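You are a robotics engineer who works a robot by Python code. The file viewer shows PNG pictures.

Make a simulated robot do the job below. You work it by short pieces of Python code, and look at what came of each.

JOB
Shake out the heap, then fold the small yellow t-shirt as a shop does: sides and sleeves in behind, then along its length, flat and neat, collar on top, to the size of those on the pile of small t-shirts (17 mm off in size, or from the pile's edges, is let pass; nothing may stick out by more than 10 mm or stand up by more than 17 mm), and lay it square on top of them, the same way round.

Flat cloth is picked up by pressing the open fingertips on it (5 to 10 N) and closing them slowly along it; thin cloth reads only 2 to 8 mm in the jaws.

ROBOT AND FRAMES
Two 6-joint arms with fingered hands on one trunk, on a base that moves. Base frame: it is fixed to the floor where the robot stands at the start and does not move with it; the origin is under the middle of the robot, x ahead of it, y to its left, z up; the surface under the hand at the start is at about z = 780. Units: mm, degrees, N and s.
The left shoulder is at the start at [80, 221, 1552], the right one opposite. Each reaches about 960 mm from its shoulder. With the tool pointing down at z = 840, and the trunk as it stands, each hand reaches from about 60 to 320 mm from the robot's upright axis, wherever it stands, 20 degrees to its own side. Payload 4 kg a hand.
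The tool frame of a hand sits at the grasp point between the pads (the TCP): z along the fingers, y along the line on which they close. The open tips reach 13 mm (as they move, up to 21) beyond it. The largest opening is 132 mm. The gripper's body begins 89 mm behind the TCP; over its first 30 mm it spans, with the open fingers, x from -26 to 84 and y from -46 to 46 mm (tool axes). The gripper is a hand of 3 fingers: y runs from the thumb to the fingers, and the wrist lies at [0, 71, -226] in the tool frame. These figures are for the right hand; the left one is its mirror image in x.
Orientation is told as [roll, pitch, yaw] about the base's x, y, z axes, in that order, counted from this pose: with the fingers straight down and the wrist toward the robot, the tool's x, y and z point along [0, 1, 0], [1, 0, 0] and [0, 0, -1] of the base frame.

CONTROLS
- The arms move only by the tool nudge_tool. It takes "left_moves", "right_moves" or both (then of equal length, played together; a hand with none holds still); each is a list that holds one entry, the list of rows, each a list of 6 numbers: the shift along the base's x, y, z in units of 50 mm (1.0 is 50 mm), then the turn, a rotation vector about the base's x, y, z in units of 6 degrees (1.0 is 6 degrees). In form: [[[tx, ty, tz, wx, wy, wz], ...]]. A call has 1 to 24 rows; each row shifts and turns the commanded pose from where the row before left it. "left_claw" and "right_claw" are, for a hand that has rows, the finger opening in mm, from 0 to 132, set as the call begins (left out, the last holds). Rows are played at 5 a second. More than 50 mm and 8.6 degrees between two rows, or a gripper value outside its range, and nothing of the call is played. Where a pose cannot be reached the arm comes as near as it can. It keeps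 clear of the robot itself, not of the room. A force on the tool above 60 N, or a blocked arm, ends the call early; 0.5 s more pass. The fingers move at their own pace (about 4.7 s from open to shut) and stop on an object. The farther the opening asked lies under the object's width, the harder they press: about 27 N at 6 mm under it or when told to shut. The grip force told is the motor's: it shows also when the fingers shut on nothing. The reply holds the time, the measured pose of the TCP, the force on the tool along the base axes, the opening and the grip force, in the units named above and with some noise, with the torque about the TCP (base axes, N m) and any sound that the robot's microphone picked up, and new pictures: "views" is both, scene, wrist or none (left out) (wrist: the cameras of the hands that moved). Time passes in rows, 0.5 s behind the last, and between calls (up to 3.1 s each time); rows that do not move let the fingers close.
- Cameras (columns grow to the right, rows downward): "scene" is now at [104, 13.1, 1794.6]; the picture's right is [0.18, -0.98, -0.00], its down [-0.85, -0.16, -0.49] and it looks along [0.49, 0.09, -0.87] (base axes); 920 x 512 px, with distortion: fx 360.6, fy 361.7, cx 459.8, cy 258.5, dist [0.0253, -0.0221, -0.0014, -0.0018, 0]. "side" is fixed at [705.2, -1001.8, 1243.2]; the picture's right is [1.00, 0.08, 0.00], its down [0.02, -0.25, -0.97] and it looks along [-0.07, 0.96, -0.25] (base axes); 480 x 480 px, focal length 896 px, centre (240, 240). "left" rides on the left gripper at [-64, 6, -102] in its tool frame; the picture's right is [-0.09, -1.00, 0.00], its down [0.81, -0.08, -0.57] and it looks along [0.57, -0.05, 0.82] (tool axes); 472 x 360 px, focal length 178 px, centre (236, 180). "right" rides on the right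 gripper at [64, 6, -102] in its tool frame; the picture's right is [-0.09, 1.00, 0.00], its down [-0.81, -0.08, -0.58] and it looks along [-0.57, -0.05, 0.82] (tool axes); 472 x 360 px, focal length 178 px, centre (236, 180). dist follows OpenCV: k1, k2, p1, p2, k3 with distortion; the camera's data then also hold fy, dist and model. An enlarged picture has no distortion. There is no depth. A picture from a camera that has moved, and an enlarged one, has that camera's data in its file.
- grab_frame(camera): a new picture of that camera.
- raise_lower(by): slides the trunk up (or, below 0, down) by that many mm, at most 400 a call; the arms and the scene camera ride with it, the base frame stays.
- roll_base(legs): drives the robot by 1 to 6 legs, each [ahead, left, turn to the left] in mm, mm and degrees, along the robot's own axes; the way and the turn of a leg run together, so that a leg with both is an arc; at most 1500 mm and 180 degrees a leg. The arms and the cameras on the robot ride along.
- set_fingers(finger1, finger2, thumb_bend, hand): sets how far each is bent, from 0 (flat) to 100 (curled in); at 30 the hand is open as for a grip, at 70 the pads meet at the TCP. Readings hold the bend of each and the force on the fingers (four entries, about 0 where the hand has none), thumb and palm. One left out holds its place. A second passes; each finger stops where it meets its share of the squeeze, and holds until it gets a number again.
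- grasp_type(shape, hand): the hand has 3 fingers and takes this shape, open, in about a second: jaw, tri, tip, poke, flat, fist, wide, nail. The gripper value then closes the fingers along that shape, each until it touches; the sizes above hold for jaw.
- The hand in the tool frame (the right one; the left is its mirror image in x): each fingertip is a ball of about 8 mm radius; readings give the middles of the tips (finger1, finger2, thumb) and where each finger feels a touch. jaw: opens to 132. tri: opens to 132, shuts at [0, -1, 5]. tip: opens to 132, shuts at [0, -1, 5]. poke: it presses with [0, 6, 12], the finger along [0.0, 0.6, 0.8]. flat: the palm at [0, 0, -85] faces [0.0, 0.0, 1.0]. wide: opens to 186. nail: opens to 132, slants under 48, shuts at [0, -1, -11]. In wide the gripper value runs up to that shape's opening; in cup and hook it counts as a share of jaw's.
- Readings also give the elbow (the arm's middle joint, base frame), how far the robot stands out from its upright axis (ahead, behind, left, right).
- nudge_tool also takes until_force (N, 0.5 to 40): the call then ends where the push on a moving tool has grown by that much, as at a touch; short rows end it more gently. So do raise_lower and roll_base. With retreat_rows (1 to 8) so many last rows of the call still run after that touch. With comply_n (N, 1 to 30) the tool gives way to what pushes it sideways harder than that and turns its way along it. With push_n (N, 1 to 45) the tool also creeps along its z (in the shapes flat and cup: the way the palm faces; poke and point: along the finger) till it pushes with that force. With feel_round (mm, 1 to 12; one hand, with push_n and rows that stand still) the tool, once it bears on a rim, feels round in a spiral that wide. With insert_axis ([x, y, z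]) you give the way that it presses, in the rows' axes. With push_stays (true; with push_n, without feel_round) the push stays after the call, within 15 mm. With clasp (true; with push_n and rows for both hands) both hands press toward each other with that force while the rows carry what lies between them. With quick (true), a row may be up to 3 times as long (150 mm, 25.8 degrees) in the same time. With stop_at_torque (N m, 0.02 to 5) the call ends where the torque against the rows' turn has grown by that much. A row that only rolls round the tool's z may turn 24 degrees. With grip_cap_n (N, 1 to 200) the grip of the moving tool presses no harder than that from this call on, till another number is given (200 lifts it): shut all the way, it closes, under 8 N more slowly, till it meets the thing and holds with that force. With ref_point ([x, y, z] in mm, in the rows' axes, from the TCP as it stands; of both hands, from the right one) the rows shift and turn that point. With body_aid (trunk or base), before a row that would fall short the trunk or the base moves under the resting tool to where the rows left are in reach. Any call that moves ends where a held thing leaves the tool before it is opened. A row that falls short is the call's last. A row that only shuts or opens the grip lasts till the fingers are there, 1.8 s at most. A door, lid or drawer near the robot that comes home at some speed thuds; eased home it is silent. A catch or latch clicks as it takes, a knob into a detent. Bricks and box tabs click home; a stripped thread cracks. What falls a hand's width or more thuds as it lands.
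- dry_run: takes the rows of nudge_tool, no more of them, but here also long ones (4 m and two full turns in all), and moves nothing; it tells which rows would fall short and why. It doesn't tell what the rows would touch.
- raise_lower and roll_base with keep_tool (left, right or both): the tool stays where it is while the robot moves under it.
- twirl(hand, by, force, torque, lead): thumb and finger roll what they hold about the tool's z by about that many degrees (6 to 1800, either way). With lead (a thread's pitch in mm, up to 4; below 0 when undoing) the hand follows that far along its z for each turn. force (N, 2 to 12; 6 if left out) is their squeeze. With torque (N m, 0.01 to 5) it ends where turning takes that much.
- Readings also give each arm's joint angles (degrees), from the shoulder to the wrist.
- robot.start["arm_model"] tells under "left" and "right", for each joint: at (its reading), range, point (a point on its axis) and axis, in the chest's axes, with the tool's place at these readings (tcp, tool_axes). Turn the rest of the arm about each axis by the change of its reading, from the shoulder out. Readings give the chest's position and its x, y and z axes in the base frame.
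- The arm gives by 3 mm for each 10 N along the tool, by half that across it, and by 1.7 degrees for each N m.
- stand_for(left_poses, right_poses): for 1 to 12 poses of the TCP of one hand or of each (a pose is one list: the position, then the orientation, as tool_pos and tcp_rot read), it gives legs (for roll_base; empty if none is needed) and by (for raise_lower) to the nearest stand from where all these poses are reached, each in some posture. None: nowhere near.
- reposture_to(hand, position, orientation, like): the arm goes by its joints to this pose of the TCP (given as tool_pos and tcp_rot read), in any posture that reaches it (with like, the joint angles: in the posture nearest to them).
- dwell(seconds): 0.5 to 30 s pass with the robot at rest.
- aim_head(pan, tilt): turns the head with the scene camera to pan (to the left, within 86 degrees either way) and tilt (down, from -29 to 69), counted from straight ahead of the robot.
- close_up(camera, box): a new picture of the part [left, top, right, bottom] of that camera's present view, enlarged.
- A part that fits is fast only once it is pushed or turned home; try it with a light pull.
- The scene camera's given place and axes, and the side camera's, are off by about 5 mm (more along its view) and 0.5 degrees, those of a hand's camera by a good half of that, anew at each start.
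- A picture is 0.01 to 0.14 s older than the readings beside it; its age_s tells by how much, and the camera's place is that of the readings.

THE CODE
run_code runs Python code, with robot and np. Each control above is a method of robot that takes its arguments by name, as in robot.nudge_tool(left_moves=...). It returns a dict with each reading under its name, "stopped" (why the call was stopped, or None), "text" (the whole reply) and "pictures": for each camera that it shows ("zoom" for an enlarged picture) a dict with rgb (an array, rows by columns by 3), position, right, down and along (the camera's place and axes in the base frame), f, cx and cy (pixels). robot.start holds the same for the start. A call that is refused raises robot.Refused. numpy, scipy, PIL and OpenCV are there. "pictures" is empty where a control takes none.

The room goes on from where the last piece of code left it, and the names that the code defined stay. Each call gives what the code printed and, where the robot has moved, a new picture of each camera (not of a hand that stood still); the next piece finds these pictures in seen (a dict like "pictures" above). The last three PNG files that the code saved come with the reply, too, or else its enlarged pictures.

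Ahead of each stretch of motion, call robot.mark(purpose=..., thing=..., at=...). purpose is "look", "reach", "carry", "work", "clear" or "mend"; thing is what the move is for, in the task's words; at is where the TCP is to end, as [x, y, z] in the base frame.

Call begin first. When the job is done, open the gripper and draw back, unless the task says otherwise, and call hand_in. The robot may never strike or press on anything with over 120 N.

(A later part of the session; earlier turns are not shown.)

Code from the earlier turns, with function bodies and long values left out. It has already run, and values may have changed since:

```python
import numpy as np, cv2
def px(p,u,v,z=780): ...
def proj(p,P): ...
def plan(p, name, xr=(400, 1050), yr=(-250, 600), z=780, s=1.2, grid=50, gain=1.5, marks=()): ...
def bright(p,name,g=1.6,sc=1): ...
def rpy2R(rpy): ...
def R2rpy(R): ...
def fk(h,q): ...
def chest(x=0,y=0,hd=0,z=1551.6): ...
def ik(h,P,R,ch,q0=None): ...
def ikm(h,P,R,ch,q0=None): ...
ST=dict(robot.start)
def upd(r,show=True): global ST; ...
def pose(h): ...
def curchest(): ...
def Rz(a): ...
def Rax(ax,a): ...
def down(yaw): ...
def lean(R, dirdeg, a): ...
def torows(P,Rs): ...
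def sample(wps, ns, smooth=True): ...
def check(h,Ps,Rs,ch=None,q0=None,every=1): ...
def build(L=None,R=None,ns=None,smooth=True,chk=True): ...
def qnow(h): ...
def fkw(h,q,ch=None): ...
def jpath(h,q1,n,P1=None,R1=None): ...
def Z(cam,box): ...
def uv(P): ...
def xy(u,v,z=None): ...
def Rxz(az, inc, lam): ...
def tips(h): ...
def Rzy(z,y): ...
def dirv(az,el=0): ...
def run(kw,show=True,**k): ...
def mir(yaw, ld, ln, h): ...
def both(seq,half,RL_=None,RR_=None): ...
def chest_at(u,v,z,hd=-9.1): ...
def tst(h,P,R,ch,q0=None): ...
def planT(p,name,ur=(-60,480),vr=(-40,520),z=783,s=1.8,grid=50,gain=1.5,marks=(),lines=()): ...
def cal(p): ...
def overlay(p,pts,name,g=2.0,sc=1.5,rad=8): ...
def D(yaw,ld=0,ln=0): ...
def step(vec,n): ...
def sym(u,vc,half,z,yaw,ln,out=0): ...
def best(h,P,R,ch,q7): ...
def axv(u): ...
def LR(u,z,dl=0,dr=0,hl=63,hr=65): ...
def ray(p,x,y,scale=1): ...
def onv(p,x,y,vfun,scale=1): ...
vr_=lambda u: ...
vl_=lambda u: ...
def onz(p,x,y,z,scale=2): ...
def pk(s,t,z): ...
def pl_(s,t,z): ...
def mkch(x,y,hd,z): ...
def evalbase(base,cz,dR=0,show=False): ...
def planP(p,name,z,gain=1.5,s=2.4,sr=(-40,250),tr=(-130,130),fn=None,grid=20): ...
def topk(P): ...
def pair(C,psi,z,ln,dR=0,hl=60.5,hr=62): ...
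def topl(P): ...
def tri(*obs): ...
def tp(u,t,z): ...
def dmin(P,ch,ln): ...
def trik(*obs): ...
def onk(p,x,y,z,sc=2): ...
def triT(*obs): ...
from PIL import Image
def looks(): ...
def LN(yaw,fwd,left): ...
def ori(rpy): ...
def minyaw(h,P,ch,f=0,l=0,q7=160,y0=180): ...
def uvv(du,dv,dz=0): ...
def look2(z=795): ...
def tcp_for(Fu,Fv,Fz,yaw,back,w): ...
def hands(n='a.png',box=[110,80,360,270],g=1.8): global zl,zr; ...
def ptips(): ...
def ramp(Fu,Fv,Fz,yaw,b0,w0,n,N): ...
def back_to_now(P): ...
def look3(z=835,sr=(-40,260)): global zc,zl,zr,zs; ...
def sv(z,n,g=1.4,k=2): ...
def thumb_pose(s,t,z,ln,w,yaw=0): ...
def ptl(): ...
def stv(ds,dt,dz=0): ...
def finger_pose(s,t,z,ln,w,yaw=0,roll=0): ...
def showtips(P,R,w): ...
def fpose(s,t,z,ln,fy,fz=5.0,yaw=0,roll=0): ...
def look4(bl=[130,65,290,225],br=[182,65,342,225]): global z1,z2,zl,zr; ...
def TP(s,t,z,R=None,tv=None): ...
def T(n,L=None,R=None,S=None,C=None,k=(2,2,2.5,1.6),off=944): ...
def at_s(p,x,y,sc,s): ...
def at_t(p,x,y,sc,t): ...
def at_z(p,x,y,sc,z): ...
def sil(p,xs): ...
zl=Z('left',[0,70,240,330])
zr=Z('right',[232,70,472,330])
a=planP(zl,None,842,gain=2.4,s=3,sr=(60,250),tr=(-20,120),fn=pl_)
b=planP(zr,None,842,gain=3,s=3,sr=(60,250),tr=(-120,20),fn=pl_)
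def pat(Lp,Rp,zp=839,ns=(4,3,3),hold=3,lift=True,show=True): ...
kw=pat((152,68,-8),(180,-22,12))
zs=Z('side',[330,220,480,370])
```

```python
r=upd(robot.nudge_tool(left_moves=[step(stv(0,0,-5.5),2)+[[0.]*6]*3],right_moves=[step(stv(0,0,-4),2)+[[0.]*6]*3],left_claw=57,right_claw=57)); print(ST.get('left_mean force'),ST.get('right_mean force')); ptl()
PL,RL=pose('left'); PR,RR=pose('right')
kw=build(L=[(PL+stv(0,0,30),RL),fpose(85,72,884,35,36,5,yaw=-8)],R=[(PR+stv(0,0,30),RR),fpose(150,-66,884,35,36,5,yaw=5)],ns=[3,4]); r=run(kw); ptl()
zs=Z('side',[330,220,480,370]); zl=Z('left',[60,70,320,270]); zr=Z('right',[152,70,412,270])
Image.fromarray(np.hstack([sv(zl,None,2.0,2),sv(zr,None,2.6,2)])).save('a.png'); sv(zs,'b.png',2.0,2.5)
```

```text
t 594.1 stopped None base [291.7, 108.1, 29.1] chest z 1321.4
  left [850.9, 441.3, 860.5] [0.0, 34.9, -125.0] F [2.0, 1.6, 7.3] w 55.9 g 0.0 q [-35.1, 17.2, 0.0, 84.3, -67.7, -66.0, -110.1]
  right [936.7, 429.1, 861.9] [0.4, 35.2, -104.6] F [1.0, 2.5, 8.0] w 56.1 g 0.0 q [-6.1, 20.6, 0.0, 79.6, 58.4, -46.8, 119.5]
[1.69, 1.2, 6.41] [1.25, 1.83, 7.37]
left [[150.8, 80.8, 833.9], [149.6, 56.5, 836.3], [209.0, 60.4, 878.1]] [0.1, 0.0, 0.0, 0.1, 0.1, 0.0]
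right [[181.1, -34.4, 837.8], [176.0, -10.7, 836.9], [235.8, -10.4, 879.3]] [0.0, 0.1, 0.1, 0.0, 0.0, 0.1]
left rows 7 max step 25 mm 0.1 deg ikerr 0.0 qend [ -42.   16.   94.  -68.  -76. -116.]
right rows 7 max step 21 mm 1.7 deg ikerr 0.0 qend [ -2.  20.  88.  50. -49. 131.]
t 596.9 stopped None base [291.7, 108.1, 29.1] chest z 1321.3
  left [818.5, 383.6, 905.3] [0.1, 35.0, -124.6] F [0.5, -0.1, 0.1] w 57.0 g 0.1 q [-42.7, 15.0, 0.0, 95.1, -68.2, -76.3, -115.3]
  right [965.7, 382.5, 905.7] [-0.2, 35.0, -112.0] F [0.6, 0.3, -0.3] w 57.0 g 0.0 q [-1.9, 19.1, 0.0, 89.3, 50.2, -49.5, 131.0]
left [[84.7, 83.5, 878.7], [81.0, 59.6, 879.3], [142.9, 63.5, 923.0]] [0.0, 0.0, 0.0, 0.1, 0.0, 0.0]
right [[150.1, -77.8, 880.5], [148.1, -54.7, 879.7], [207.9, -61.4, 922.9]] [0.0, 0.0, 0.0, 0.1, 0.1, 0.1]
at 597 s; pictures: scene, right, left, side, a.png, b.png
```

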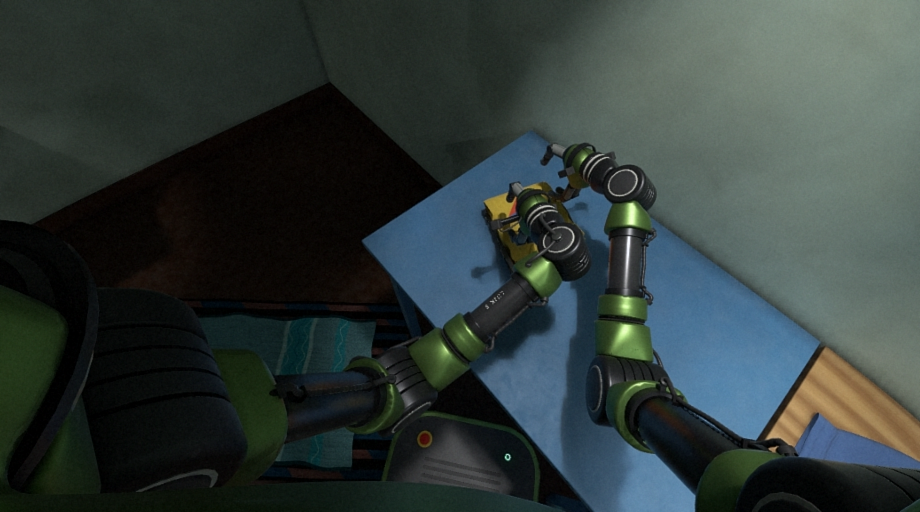

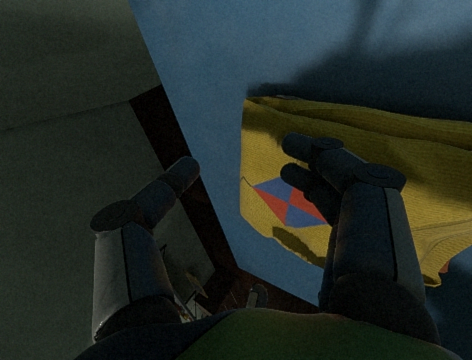

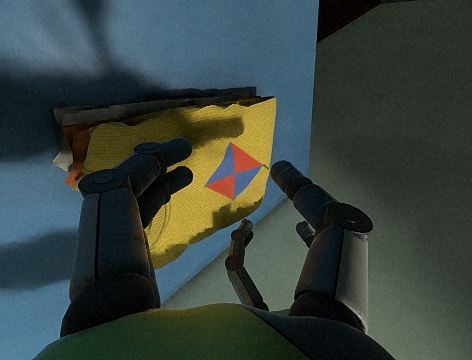

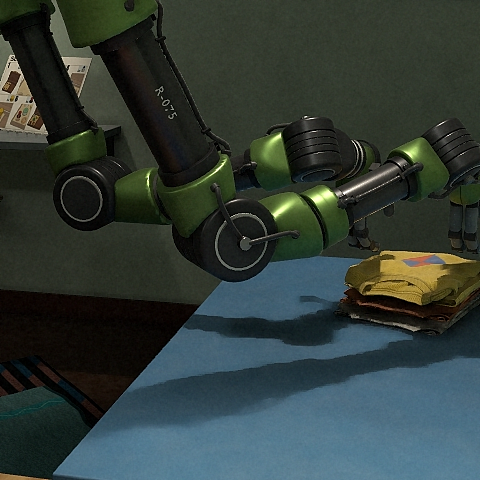

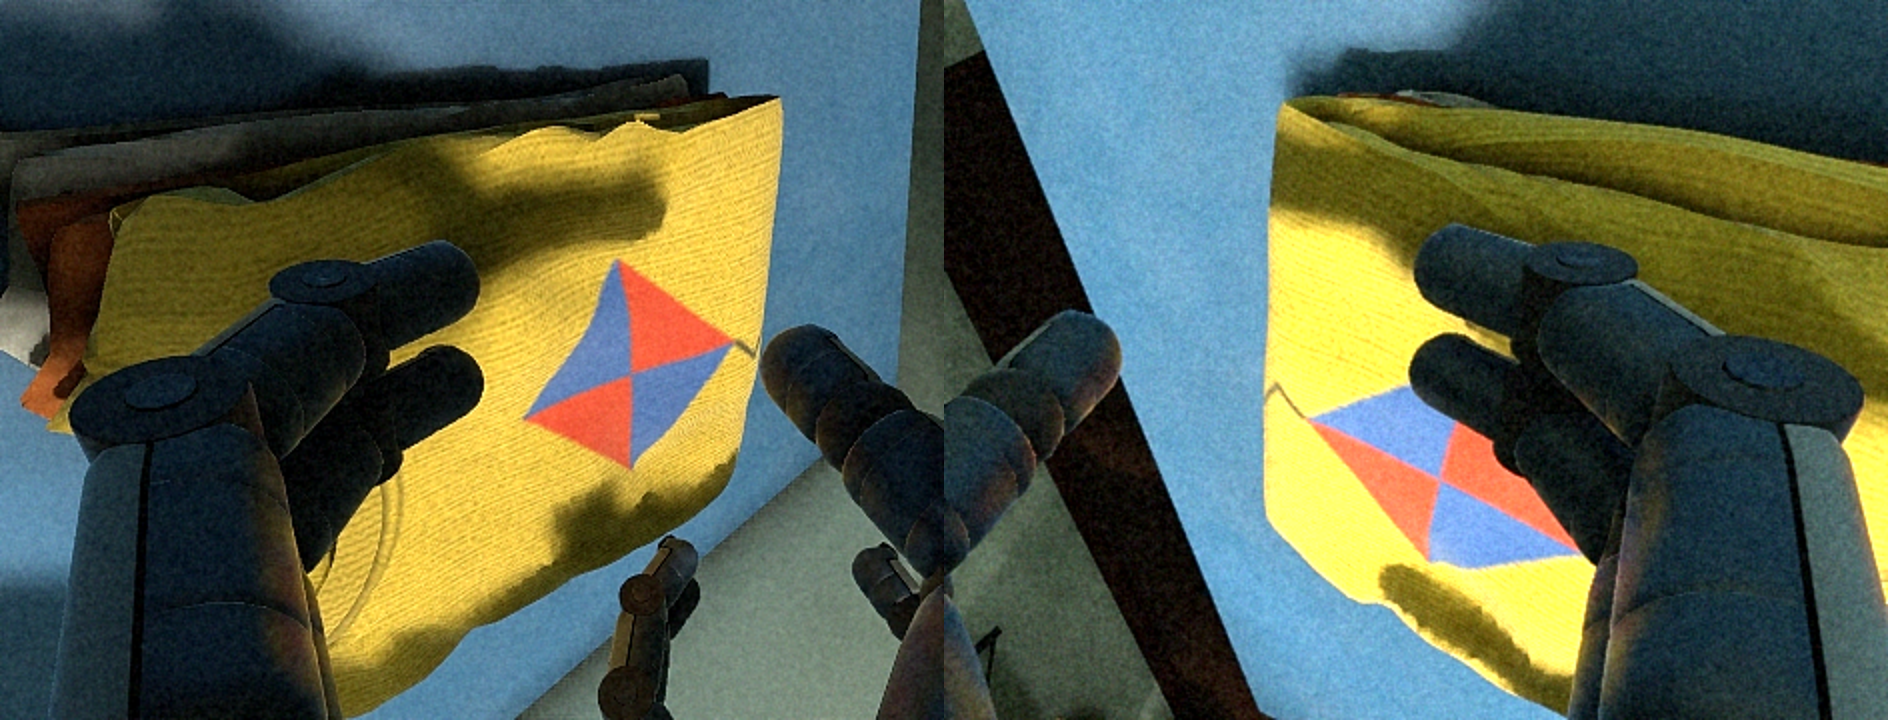

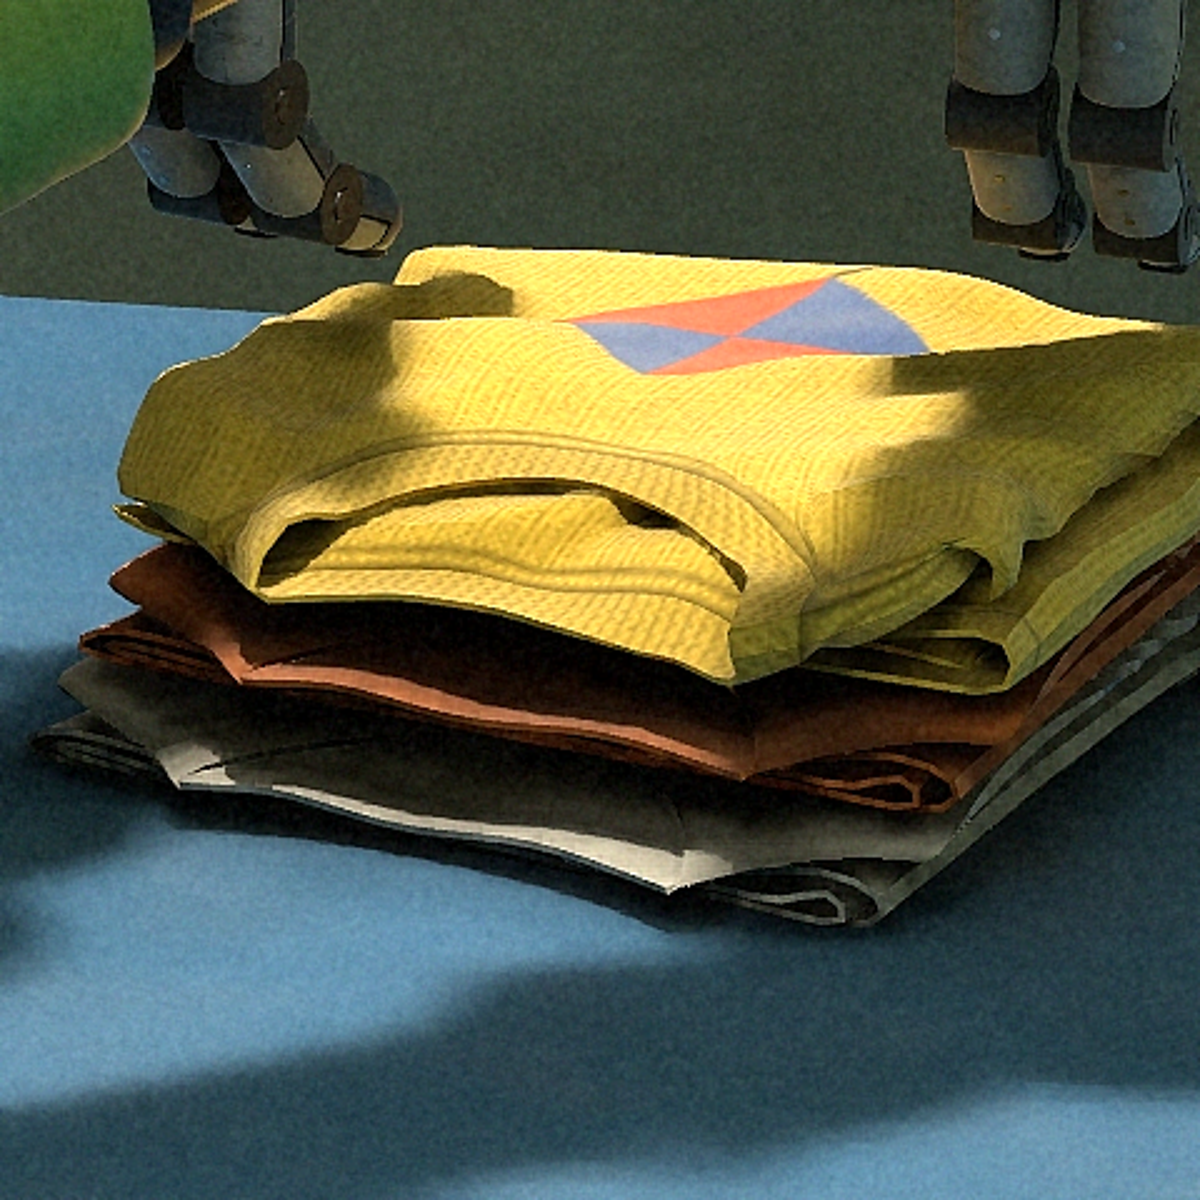

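```python
T('kite centre',L=(632,373),R=(1440,481),S=(732,338))
T('kite far',L=(733,343),R=(1308,420),S=(833,277))
T('kite near',L=(525,418),S=(642,373))
T('kite left',L=(618,261),R=(1428,560))
T('fold L',L=(779,100),R=(1268,515),S=(415,252))
for x,y in[(430,320),(570,322),(900,355),(1050,340),(1160,325)]: print(at_s(zs,x,y,2.5,115),at_s(zs,x,y,2.5,135))
print(at_t(zs,1170,325,2.5,-78), at_s(zs,900,268,2.5,205))
kw=pat((84,72,-8,835.5),(150,-66,5,836.5),ns=(1,3,4),hold=4); r=run(kw,left_claw=61,right_claw=61); ptl(); print(ST.get('left_mean force'),ST.get('right_mean force'))
PL,RL=pose('left'); PR,RR=pose('right')
kw=build(L=[(PL+stv(0,0,30),RL),fpose(118,42,884,35,38,5,yaw=-12)],R=[(PR+stv(0,0,30),RR),fpose(78,-68,884,35,38,5,yaw=8)],ns=[3,4]); r=run(kw); ptl()
zs=Z('side',[330,220,480,370]); zl=Z('left',[40,60,320,270]); zr=Z('right',[152,60,432,270])
Image.fromarray(np.hstack([sv(zl,None,2.0,2),sv(zr,None,2.6,2)])).save('a.png'); sv(zs,'b.png',2.0,2.5)
```

```text
kite centre [151.1   9.2 844.8] [1.8, 2.3, 2.9]
kite far [195.5   4.  847.1] [2.8, 2.4, 3.4]
kite near [108.6  14.1 849.4] [1.2, 1.2]
kite left [150.3  49.1 838.8] [0.9, 0.9]
fold L [218.   89.6 832.9] [7.7, 10.7, 15.4]
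[115.   60.2 852.7] [135.   68.2 846.6]
[115.   30.9 856.6] [135.   38.4 850.6]
[115.  -36.  859.9] [135.  -29.5 854. ]
[115.  -65.  867.2] [135.  -58.9 861.4]
[115.  -85.7 873.2] [135.  -80.  867.5]
[148.8 -78.  863.8] [205.   -5.7 851.6]
left rows 8 max step 9 mm 0.2 deg ikerr 0.0 qend [ -42.   14.   88.  -70.  -73. -108.]
right rows 8 max step 9 mm 0.2 deg ikerr 0.0 qend [ -2.  19.  82.  56. -45. 122.]
t 599.8 stopped None base [291.7, 108.1, 29.1] chest z 1321.4
  left [816.8, 381.7, 861.3] [0.3, 34.8, -124.4] F [0.4, 0.5, 7.6] w 59.5 g 0.0 q [-42.8, 13.8, 0.0, 89.3, -69.8, -74.0, -108.5]
  right [964.4, 381.8, 863.5] [0.0, 35.0, -111.8] F [2.0, 1.6, 6.9] w 59.8 g 0.1 q [-1.9, 18.1, 0.0, 83.6, 55.1, -45.4, 123.7]
left [[81.1, 84.0, 836.0], [78.5, 60.2, 835.5], [141.6, 63.8, 880.6]] [0.0, 0.1, 0.0, 0.0, 0.0, 0.0]
right [[147.3, -77.2, 837.5], [145.9, -53.1, 838.7], [208.5, -60.2, 882.2]] [0.1, 0.0, 0.1, 0.0, 0.1, 0.0]
[0.18, -0.03, 6.73] [1.45, 0.51, 5.87]
left rows 7 max step 19 mm 1.1 deg ikerr 0.0 qend [ -38.   20.   88.  -65.  -68. -117.]
right rows 7 max step 26 mm 0.7 deg ikerr 0.0 qend [  4.  13.  99.  55. -58. 128.]
t 602.1 stopped None base [291.7, 108.1, 29.1] chest z 1321.3
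  left [863.3, 401.3, 906.9] [-0.6, 35.1, -129.2] F [0.5, 0.2, -0.7] w 60.9 g 0.0 q [-39.0, 19.4, 0.0, 88.9, -65.4, -68.8, -117.3]
  right [934.3, 319.2, 905.7] [-0.2, 35.0, -108.8] F [0.7, 0.2, -0.3] w 60.9 g 0.1 q [4.0, 11.6, 0.0, 99.9, 55.3, -58.2, 127.6]
left [[120.0, 54.0, 880.3], [115.7, 30.3, 880.0], [179.4, 28.4, 926.4]] [0.0, 0.0, 0.0, 0.1, 0.0, 0.0]
right [[77.6, -80.7, 879.5], [74.5, -56.8, 879.3], [138.9, -59.8, 924.3]] [0.0, 0.0, 0.0, 0.0, 0.0, 0.0]
at 602 s; pictures: scene, right, left, side, a.png, b.png
```

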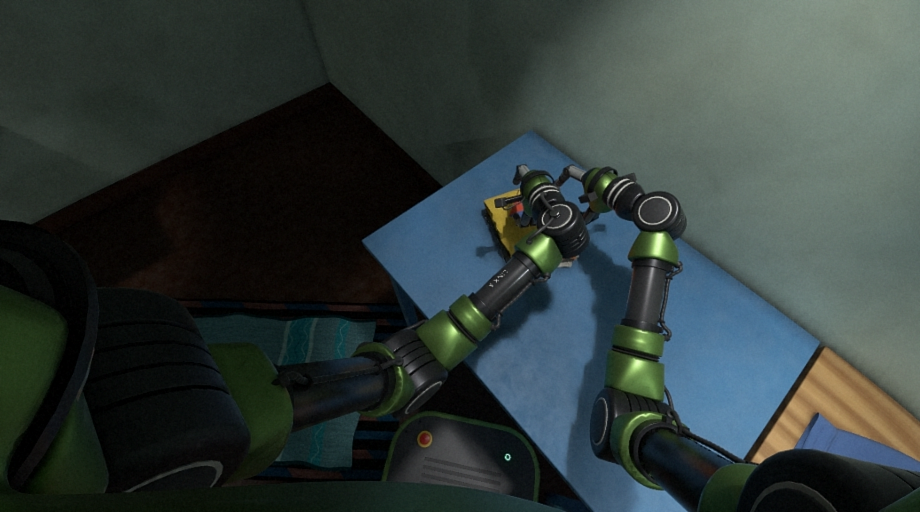

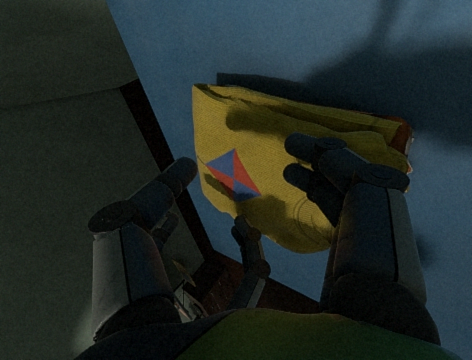

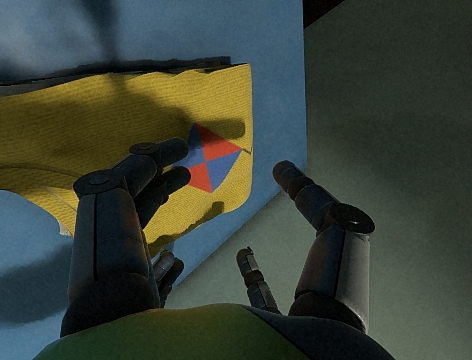

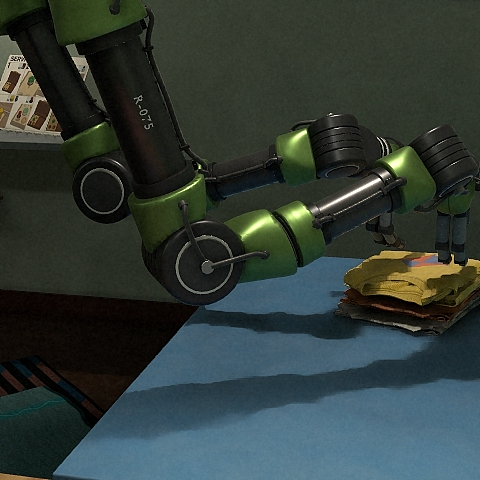

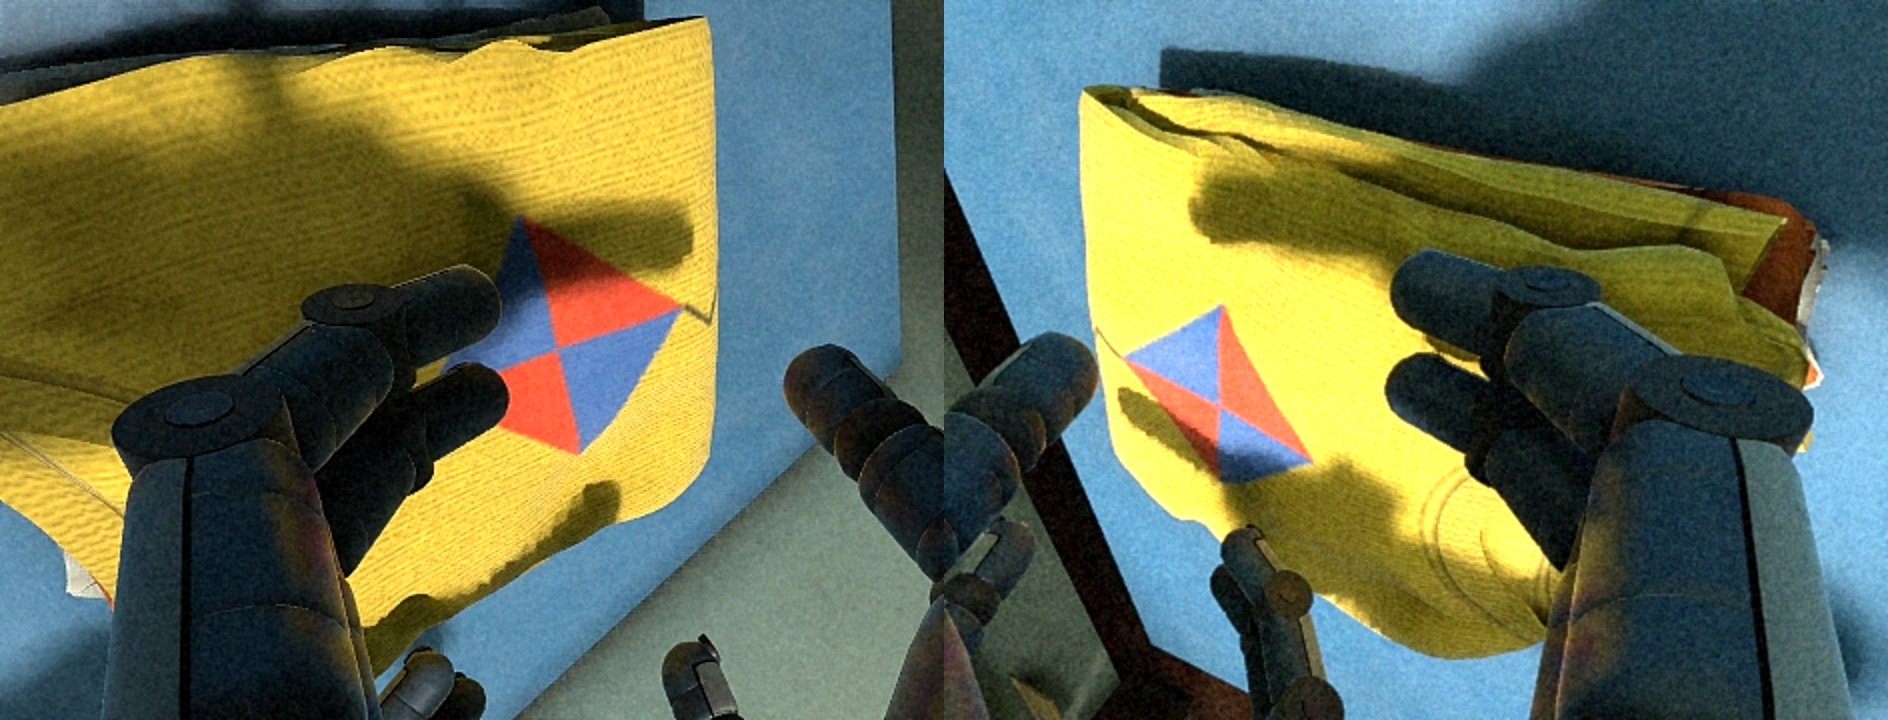

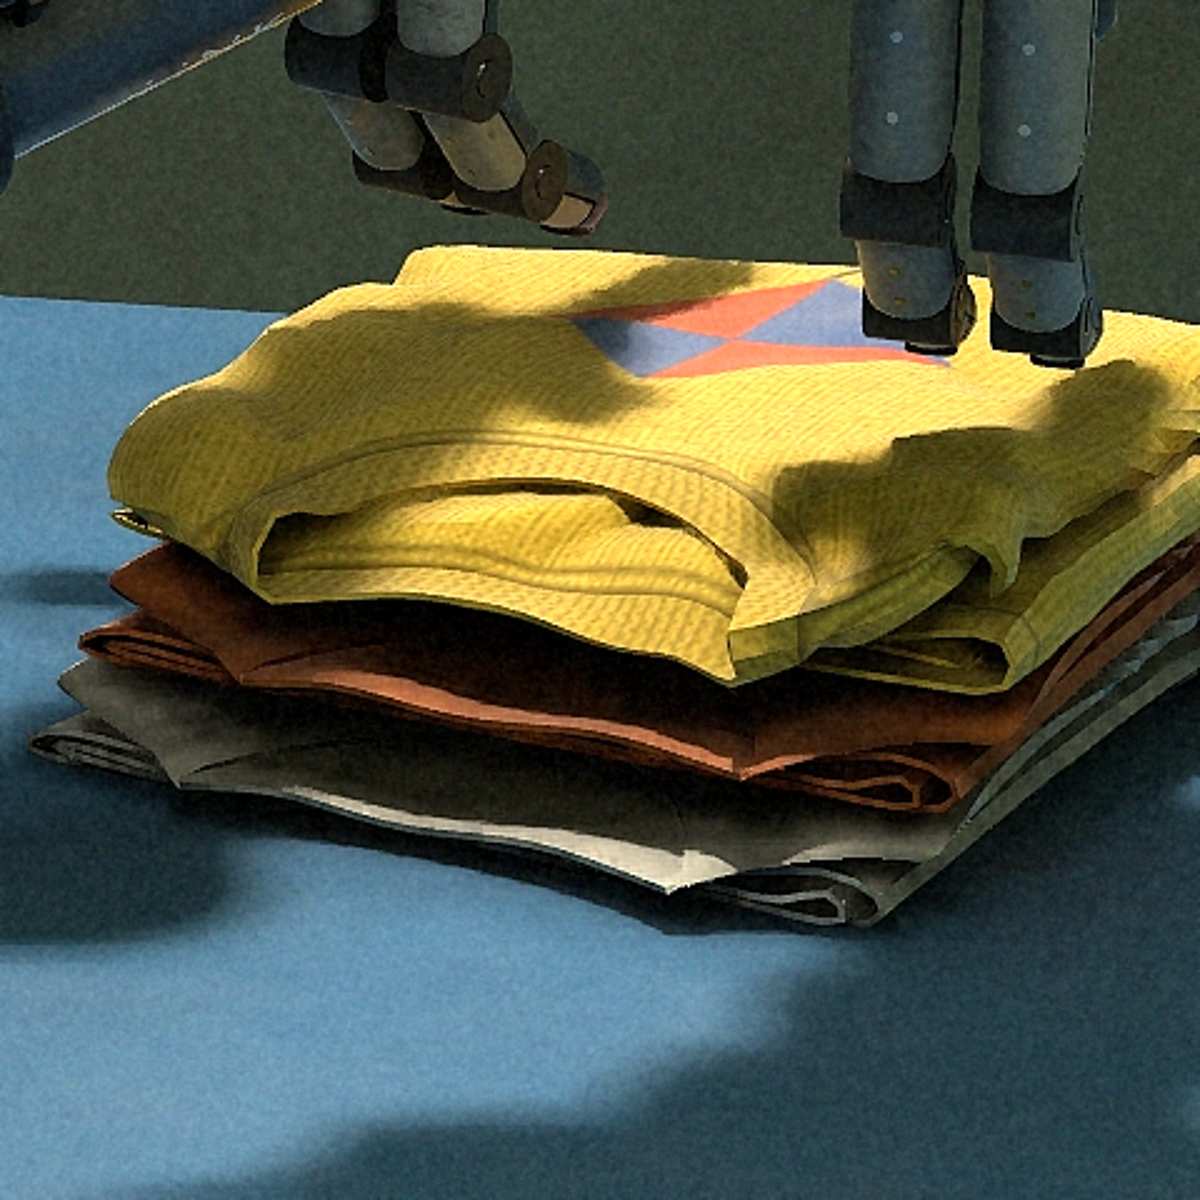

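```python
zl=Z('left',[0,40,280,200]); zr=Z('right',[180,60,440,220])
a=planP(zl,None,838,gain=2.2,s=5,sr=(20,235),tr=(50,115),fn=pl_,grid=10); b=planP(zr,None,838,gain=2.8,s=5,sr=(20,235),tr=(-115,-50),fn=pl_,grid=10)
zc=cal(Z('scene',[470,170,610,290])); c=planP(zc,None,838,gain=1.9,s=5,sr=(20,235),tr=(40,125),fn=pl_,grid=10)
Image.fromarray(np.hstack([c,a,b])).save('a.png'); print(topl(np.array(zl['position'])),topl(np.array(zr['position'])))
```

```text
[ 97.5 111.3 987.5] [  51.6 -136.4  986.1]
at 602 s; pictures: a.png
```

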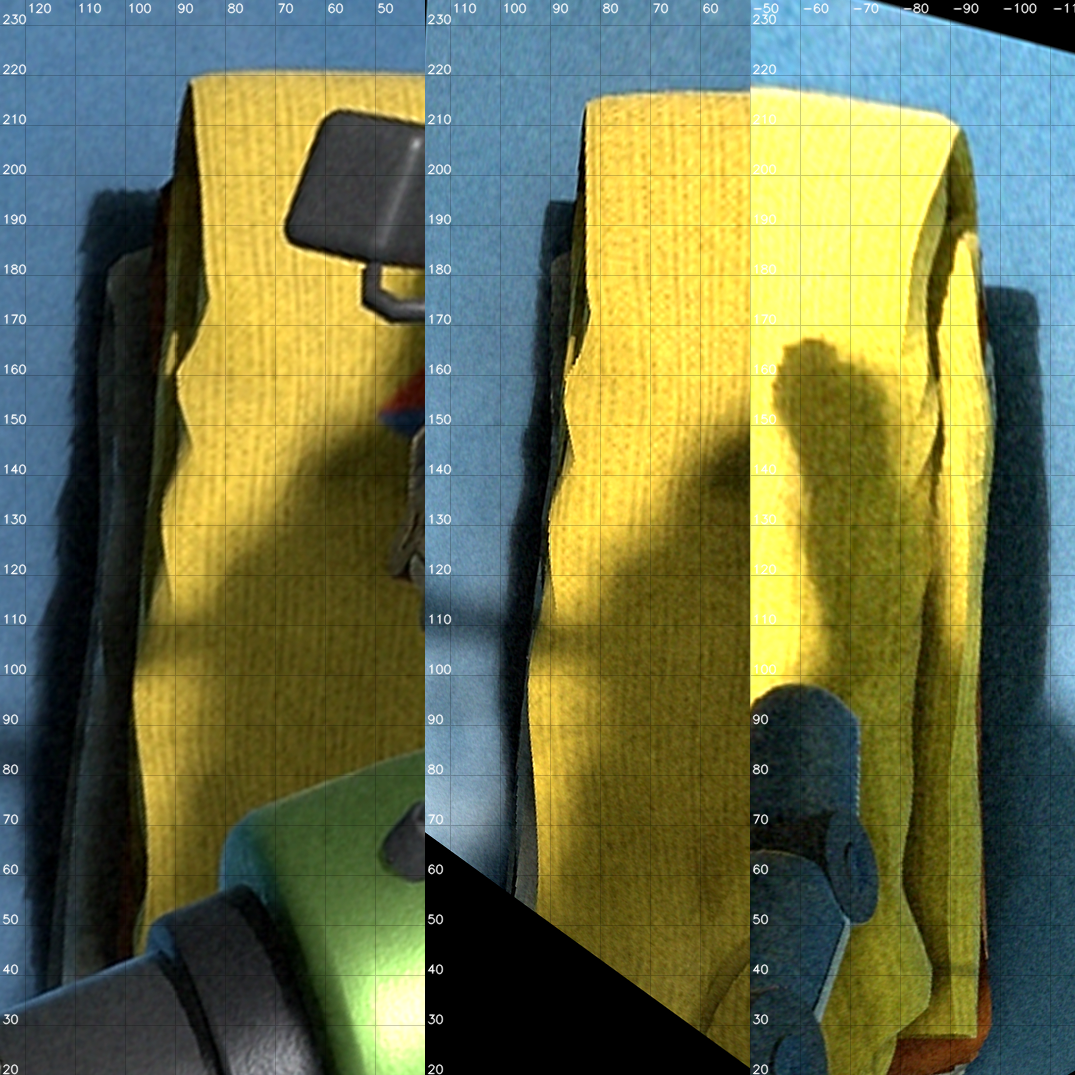

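```python
def seq(s,t,yw,dt,zp): return [fpose(s,t,858,35,40,5,yaw=yw),fpose(s,t,842,35,40,5,yaw=yw),fpose(s,t+dt,839,35,40,5,yaw=yw),fpose(s,t+dt,zp,35,40,5,yaw=yw)]
Lw=seq(120,44,-12,-4,836.5); Rw=seq(84,-68,8,-5,835)
robot.mark(purpose='work',thing='top of the folded yellow t-shirt',at=[float(x) for x in Lw[-1][0]])
kw=build(L=Lw,R=Rw,ns=[3,3,3,2])
for h in kw: kw[h][0]+=[[0.]*6]*3
r=run(kw,left_claw=65,right_claw=65); ptl(); print(ST.get('left_mean force'),ST.get('right_mean force'))
PL,RL=pose('left'); PR,RR=pose('right')
Lo,Ro=pair(pl_(110,-2,935),63.2,935,14,0,92,92)
robot.mark(purpose='clear',thing='folded yellow t-shirt',at=[float(x) for x in Lo[0]])
kw=build(L=[(PL+stv(0,0,32),RL),Lo],R=[(PR+stv(0,0,32),RR),Ro],ns=[3,5]); r=run(kw,left_claw=100,right_claw=100); ptl()
zl=Z('left',[120,75,350,250]); zr=Z('right',[122,75,352,250]); zs=Z('side',[330,220,480,370]); zc=cal(Z('scene',[470,170,610,290]))
Image.fromarray(np.hstack([sv(zl,None,1.8,2),sv(zr,None,2.4,2)])).save('a.png'); sv(zs,'b.png',1.8,2.5); sv(zc,'c.png',1.8,1.6)
```

```text
left rows 11 max step 8 mm 0.2 deg ikerr 0.0 qend [ -38.   19.   82.  -68.  -65. -110.]
right rows 11 max step 9 mm 0.1 deg ikerr 0.0 qend [  4.  12.  91.  59. -54. 120.]
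t 605.5 stopped None base [291.7, 108.1, 29.1] chest z 1321.4
  left [865.3, 402.9, 865.7] [-0.2, 34.8, -129.1] F [-2.0, 1.5, 6.0] w 64.3 g 0.0 q [-38.5, 18.8, 0.0, 83.0, -67.3, -65.7, -110.8]
  right [942.1, 325.9, 864.6] [-0.3, 34.8, -109.0] F [-0.1, 0.3, 5.2] w 64.3 g 0.2 q [3.7, 12.1, 0.0, 92.2, 58.9, -54.1, 120.9]
left [[121.6, 53.3, 838.4], [116.0, 30.0, 838.7], [184.1, 27.0, 886.7]] [0.0, 0.1, 0.0, 0.1, 0.0, 0.0]
right [[86.3, -84.4, 837.5], [83.9, -60.6, 838.3], [150.9, -63.2, 886.0]] [0.0, 0.0, 0.0, 0.0, 0.0, 0.0]
[-2.14, 0.96, 5.91] [-0.3, -0.01, 4.42]
left rows 8 max step 22 mm 4.8 deg ikerr 0.0 qend [ -35.   23.   98.  -49.  -94. -127.]
right rows 8 max step 12 mm 4.4 deg ikerr 0.0 qend [ -0.  25.  95.  28. -73. 150.]
t 607.8 stopped None base [291.7, 108.1, 29.1] chest z 1321.3
  left [799.6, 393.1, 932.5] [0.3, 14.3, -116.6] F [-0.5, -0.1, -0.8] w 100.0 g 0.1 q [-35.8, 22.3, 0.0, 99.2, -49.9, -93.8, -126.2]
  right [963.6, 310.0, 933.4] [0.5, 14.1, -116.7] F [0.6, 0.1, -0.1] w 100.6 g 0.0 q [-0.5, 23.9, 0.0, 97.0, 27.6, -73.6, 149.9]
left [[54.5, 100.6, 913.1], [55.5, 76.7, 913.0], [167.8, 89.2, 942.7]] [0.1, 0.0, 0.0, 0.1, 0.0, 0.0]
right [[55.4, -106.8, 913.7], [53.9, -83.6, 913.8], [167.8, -95.3, 943.5]] [0.0, 0.0, 0.0, 0.0, 0.0, 0.0]
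at 608 s; pictures: scene, right, left, side, a.png, b.png, c.png
```

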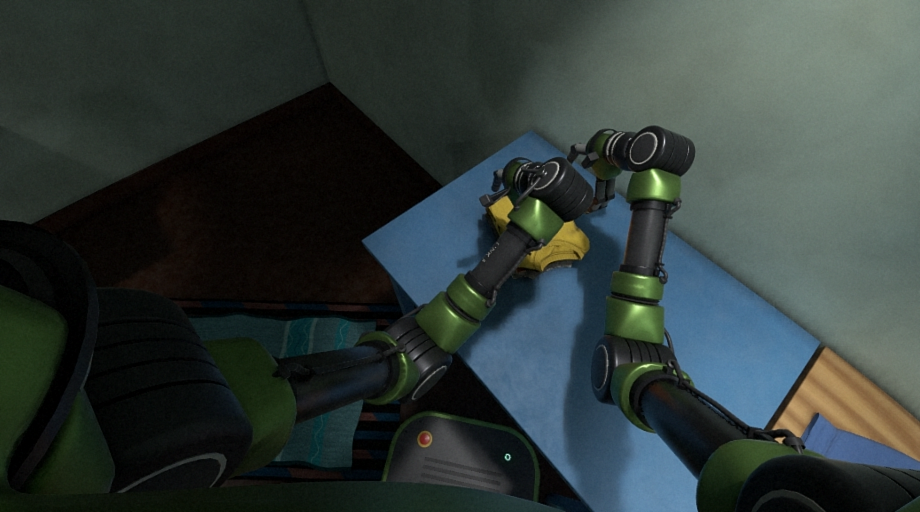

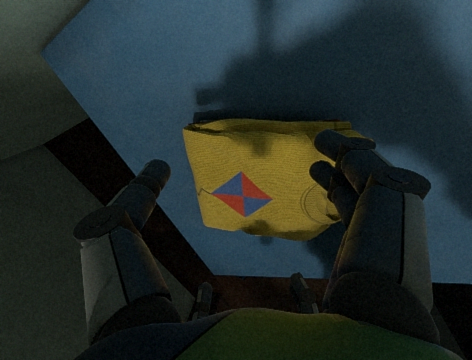

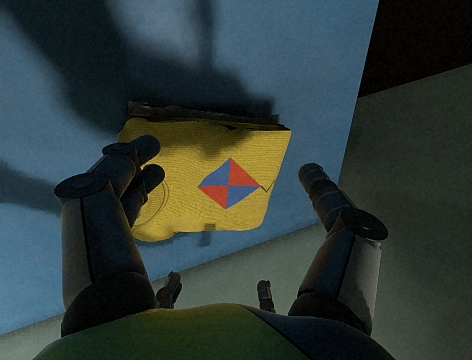

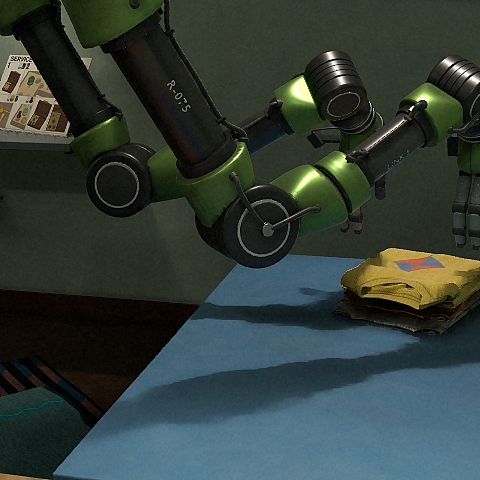

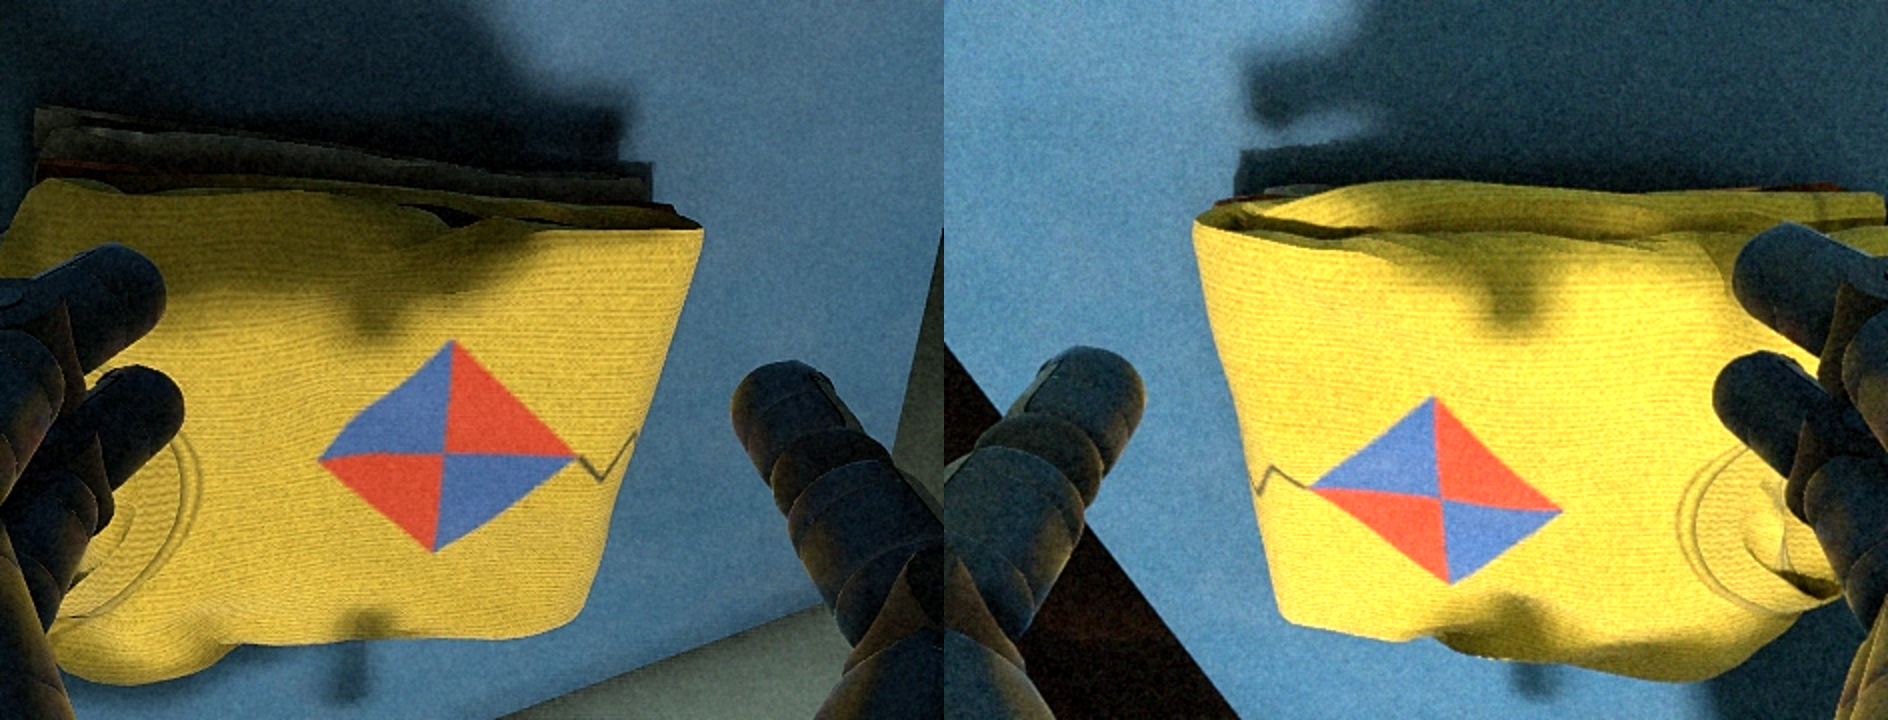

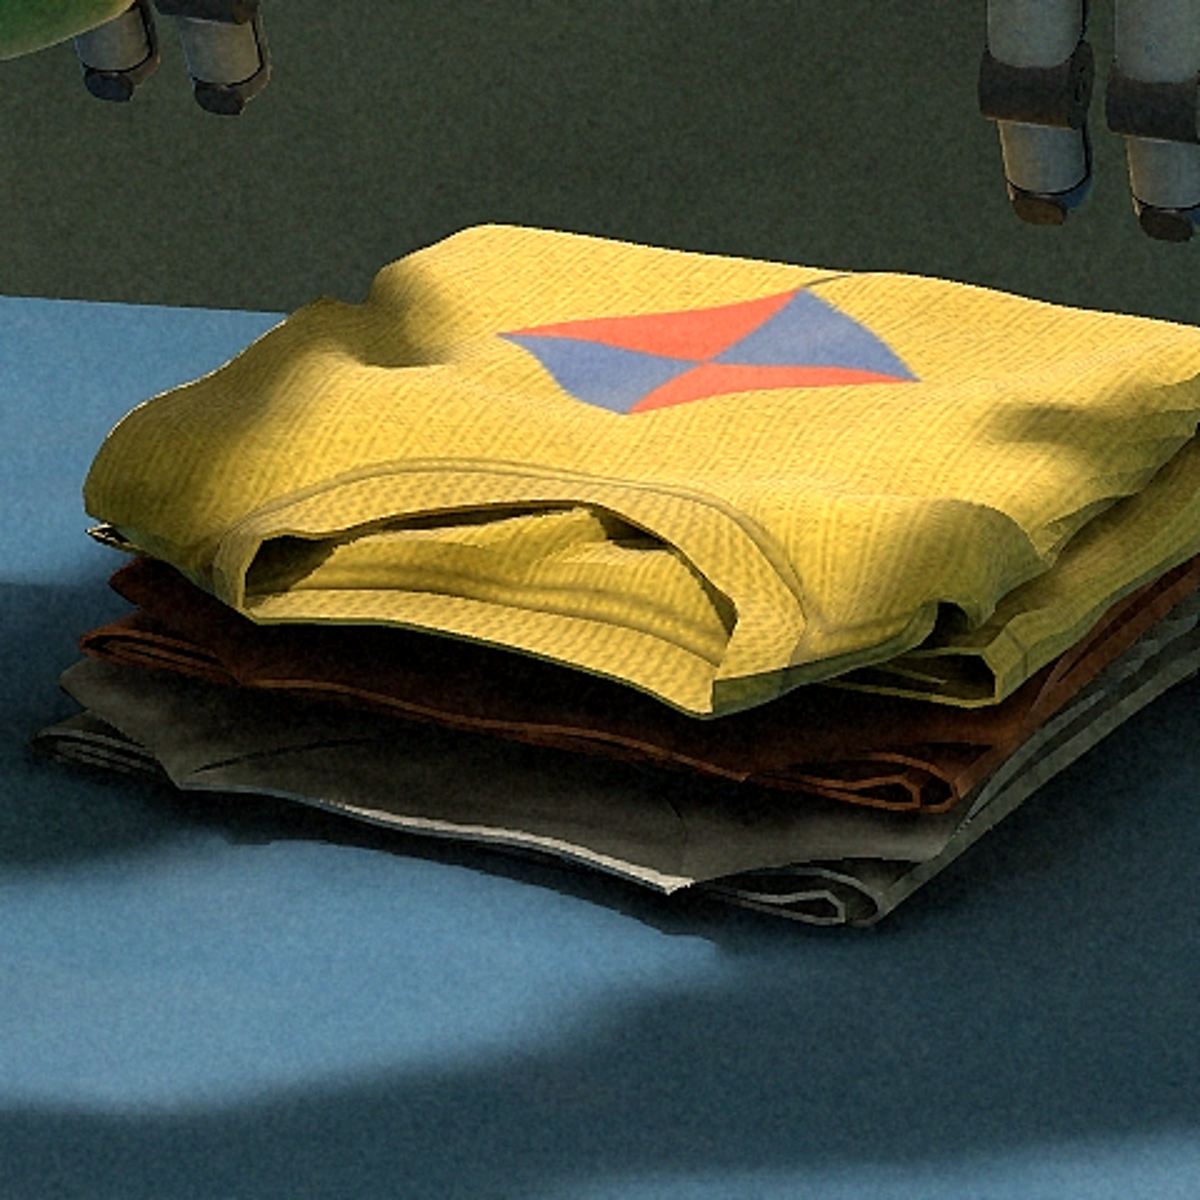

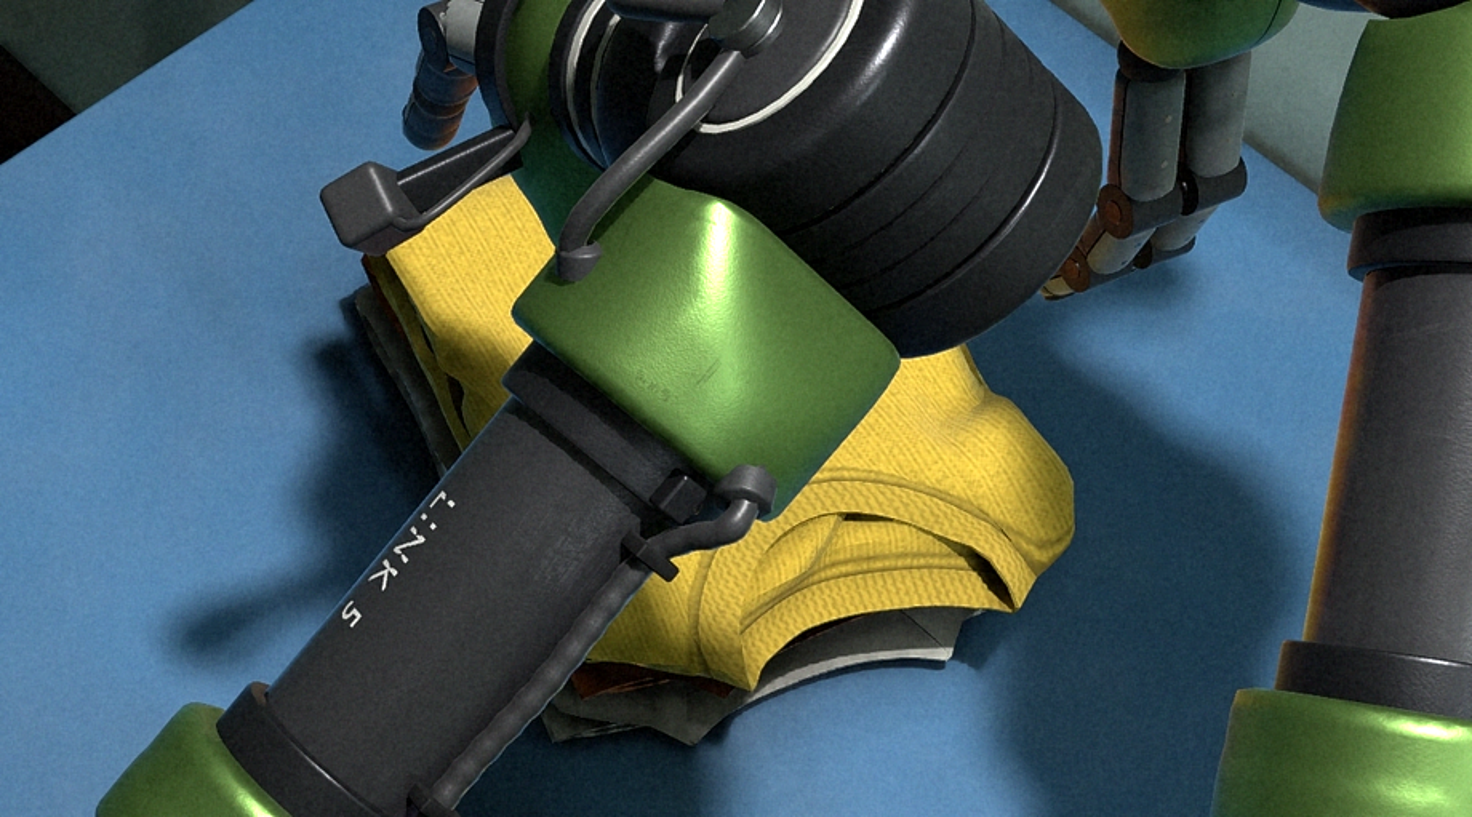

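```python
T('kite near',L=(319,461),R=(1562,511),S=(628,414))
T('kite centre',L=(444,455),R=(1441,497),S=(702,363))
T('kite left',L=(452,341),R=(1451,584),S=(499,335))
T('kite right',L=(434,552),R=(1434,397),S=(920,380))
T('kite far',L=(577,458),R=(1310,487),S=(803,288))
T('neckL',S=(250,618),C=(753,690))
T('neckR',S=(712,712),C=(1016,610))
T('hemR',R=(1884,195),S=(995,700))
T('pile neckL',S=(243,685),C=(722,697))
print('fold'); 
for x,y in[(703,232),(670,350),(635,450),(590,600)]: print(at_z(zl,x,y,2,842))
for x,y in[(1193,228),(1225,360),(1255,480),(1280,610)]: print(at_z(zr,x-944,y,2,842))
for x,y in[(490,225),(700,252),(900,273),(1190,322)]: print('ridge',at_s(zs,x,y,2.5,195))
zl2=robot.grab_frame(camera='left')['pictures']['left']
zl3=Z('left',[80,70,320,250]); zr3=Z('right',[152,70,392,250])
a=planP(zl3,None,836,gain=2.0,s=3.4,sr=(-40,240),tr=(-10,120),fn=pl_,grid=10); b=planP(zr3,None,836,gain=2.6,s=3.4,sr=(-40,240),tr=(-120,10),fn=pl_,grid=10)
Image.fromarray(np.hstack([a,b])).save('a.png')
```

```text
kite near [ 90.1   8.2 845.1] [1.4, 2.3, 2.4]
kite centre [130.8   7.4 845.2] [1.3, 2.9, 2.9]
kite left [130.   50.1 845. ] [1.1, 2.6, 2.6]
kite right [129.8 -36.  848.1] [2.3, 2.4, 3.0]
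kite far [177.4   4.1 849.5] [2.1, 2.6, 3.0]
neckL [ -9.8  44.3 827.6] [1.2, 1.2]
neckR [-20.8 -50.2 830.2] [0.3, 0.3]
hemR [ 15.4 -91.  828.2] [1.7, 1.7]
pile neckL [ -2.   48.5 811.7] [1.1, 1.1]
fold
[204.1  83.1 842. ]
[204.4  42.8 842. ]
[201.7   1.6 842. ]
[200.2 -78.3 842. ]
[201.3 -89.9 842. ]
[202.5 -44.8 842. ]
[203.4   6.5 842. ]
[208.4  78.8 842. ]
ridge [195.   79.6 851.1]
ridge [195.   33.5 851.8]
ridge [195.   -9.  853.4]
ridge [195.  -68.8 851.8]
at 608 s; pictures: a.png
```

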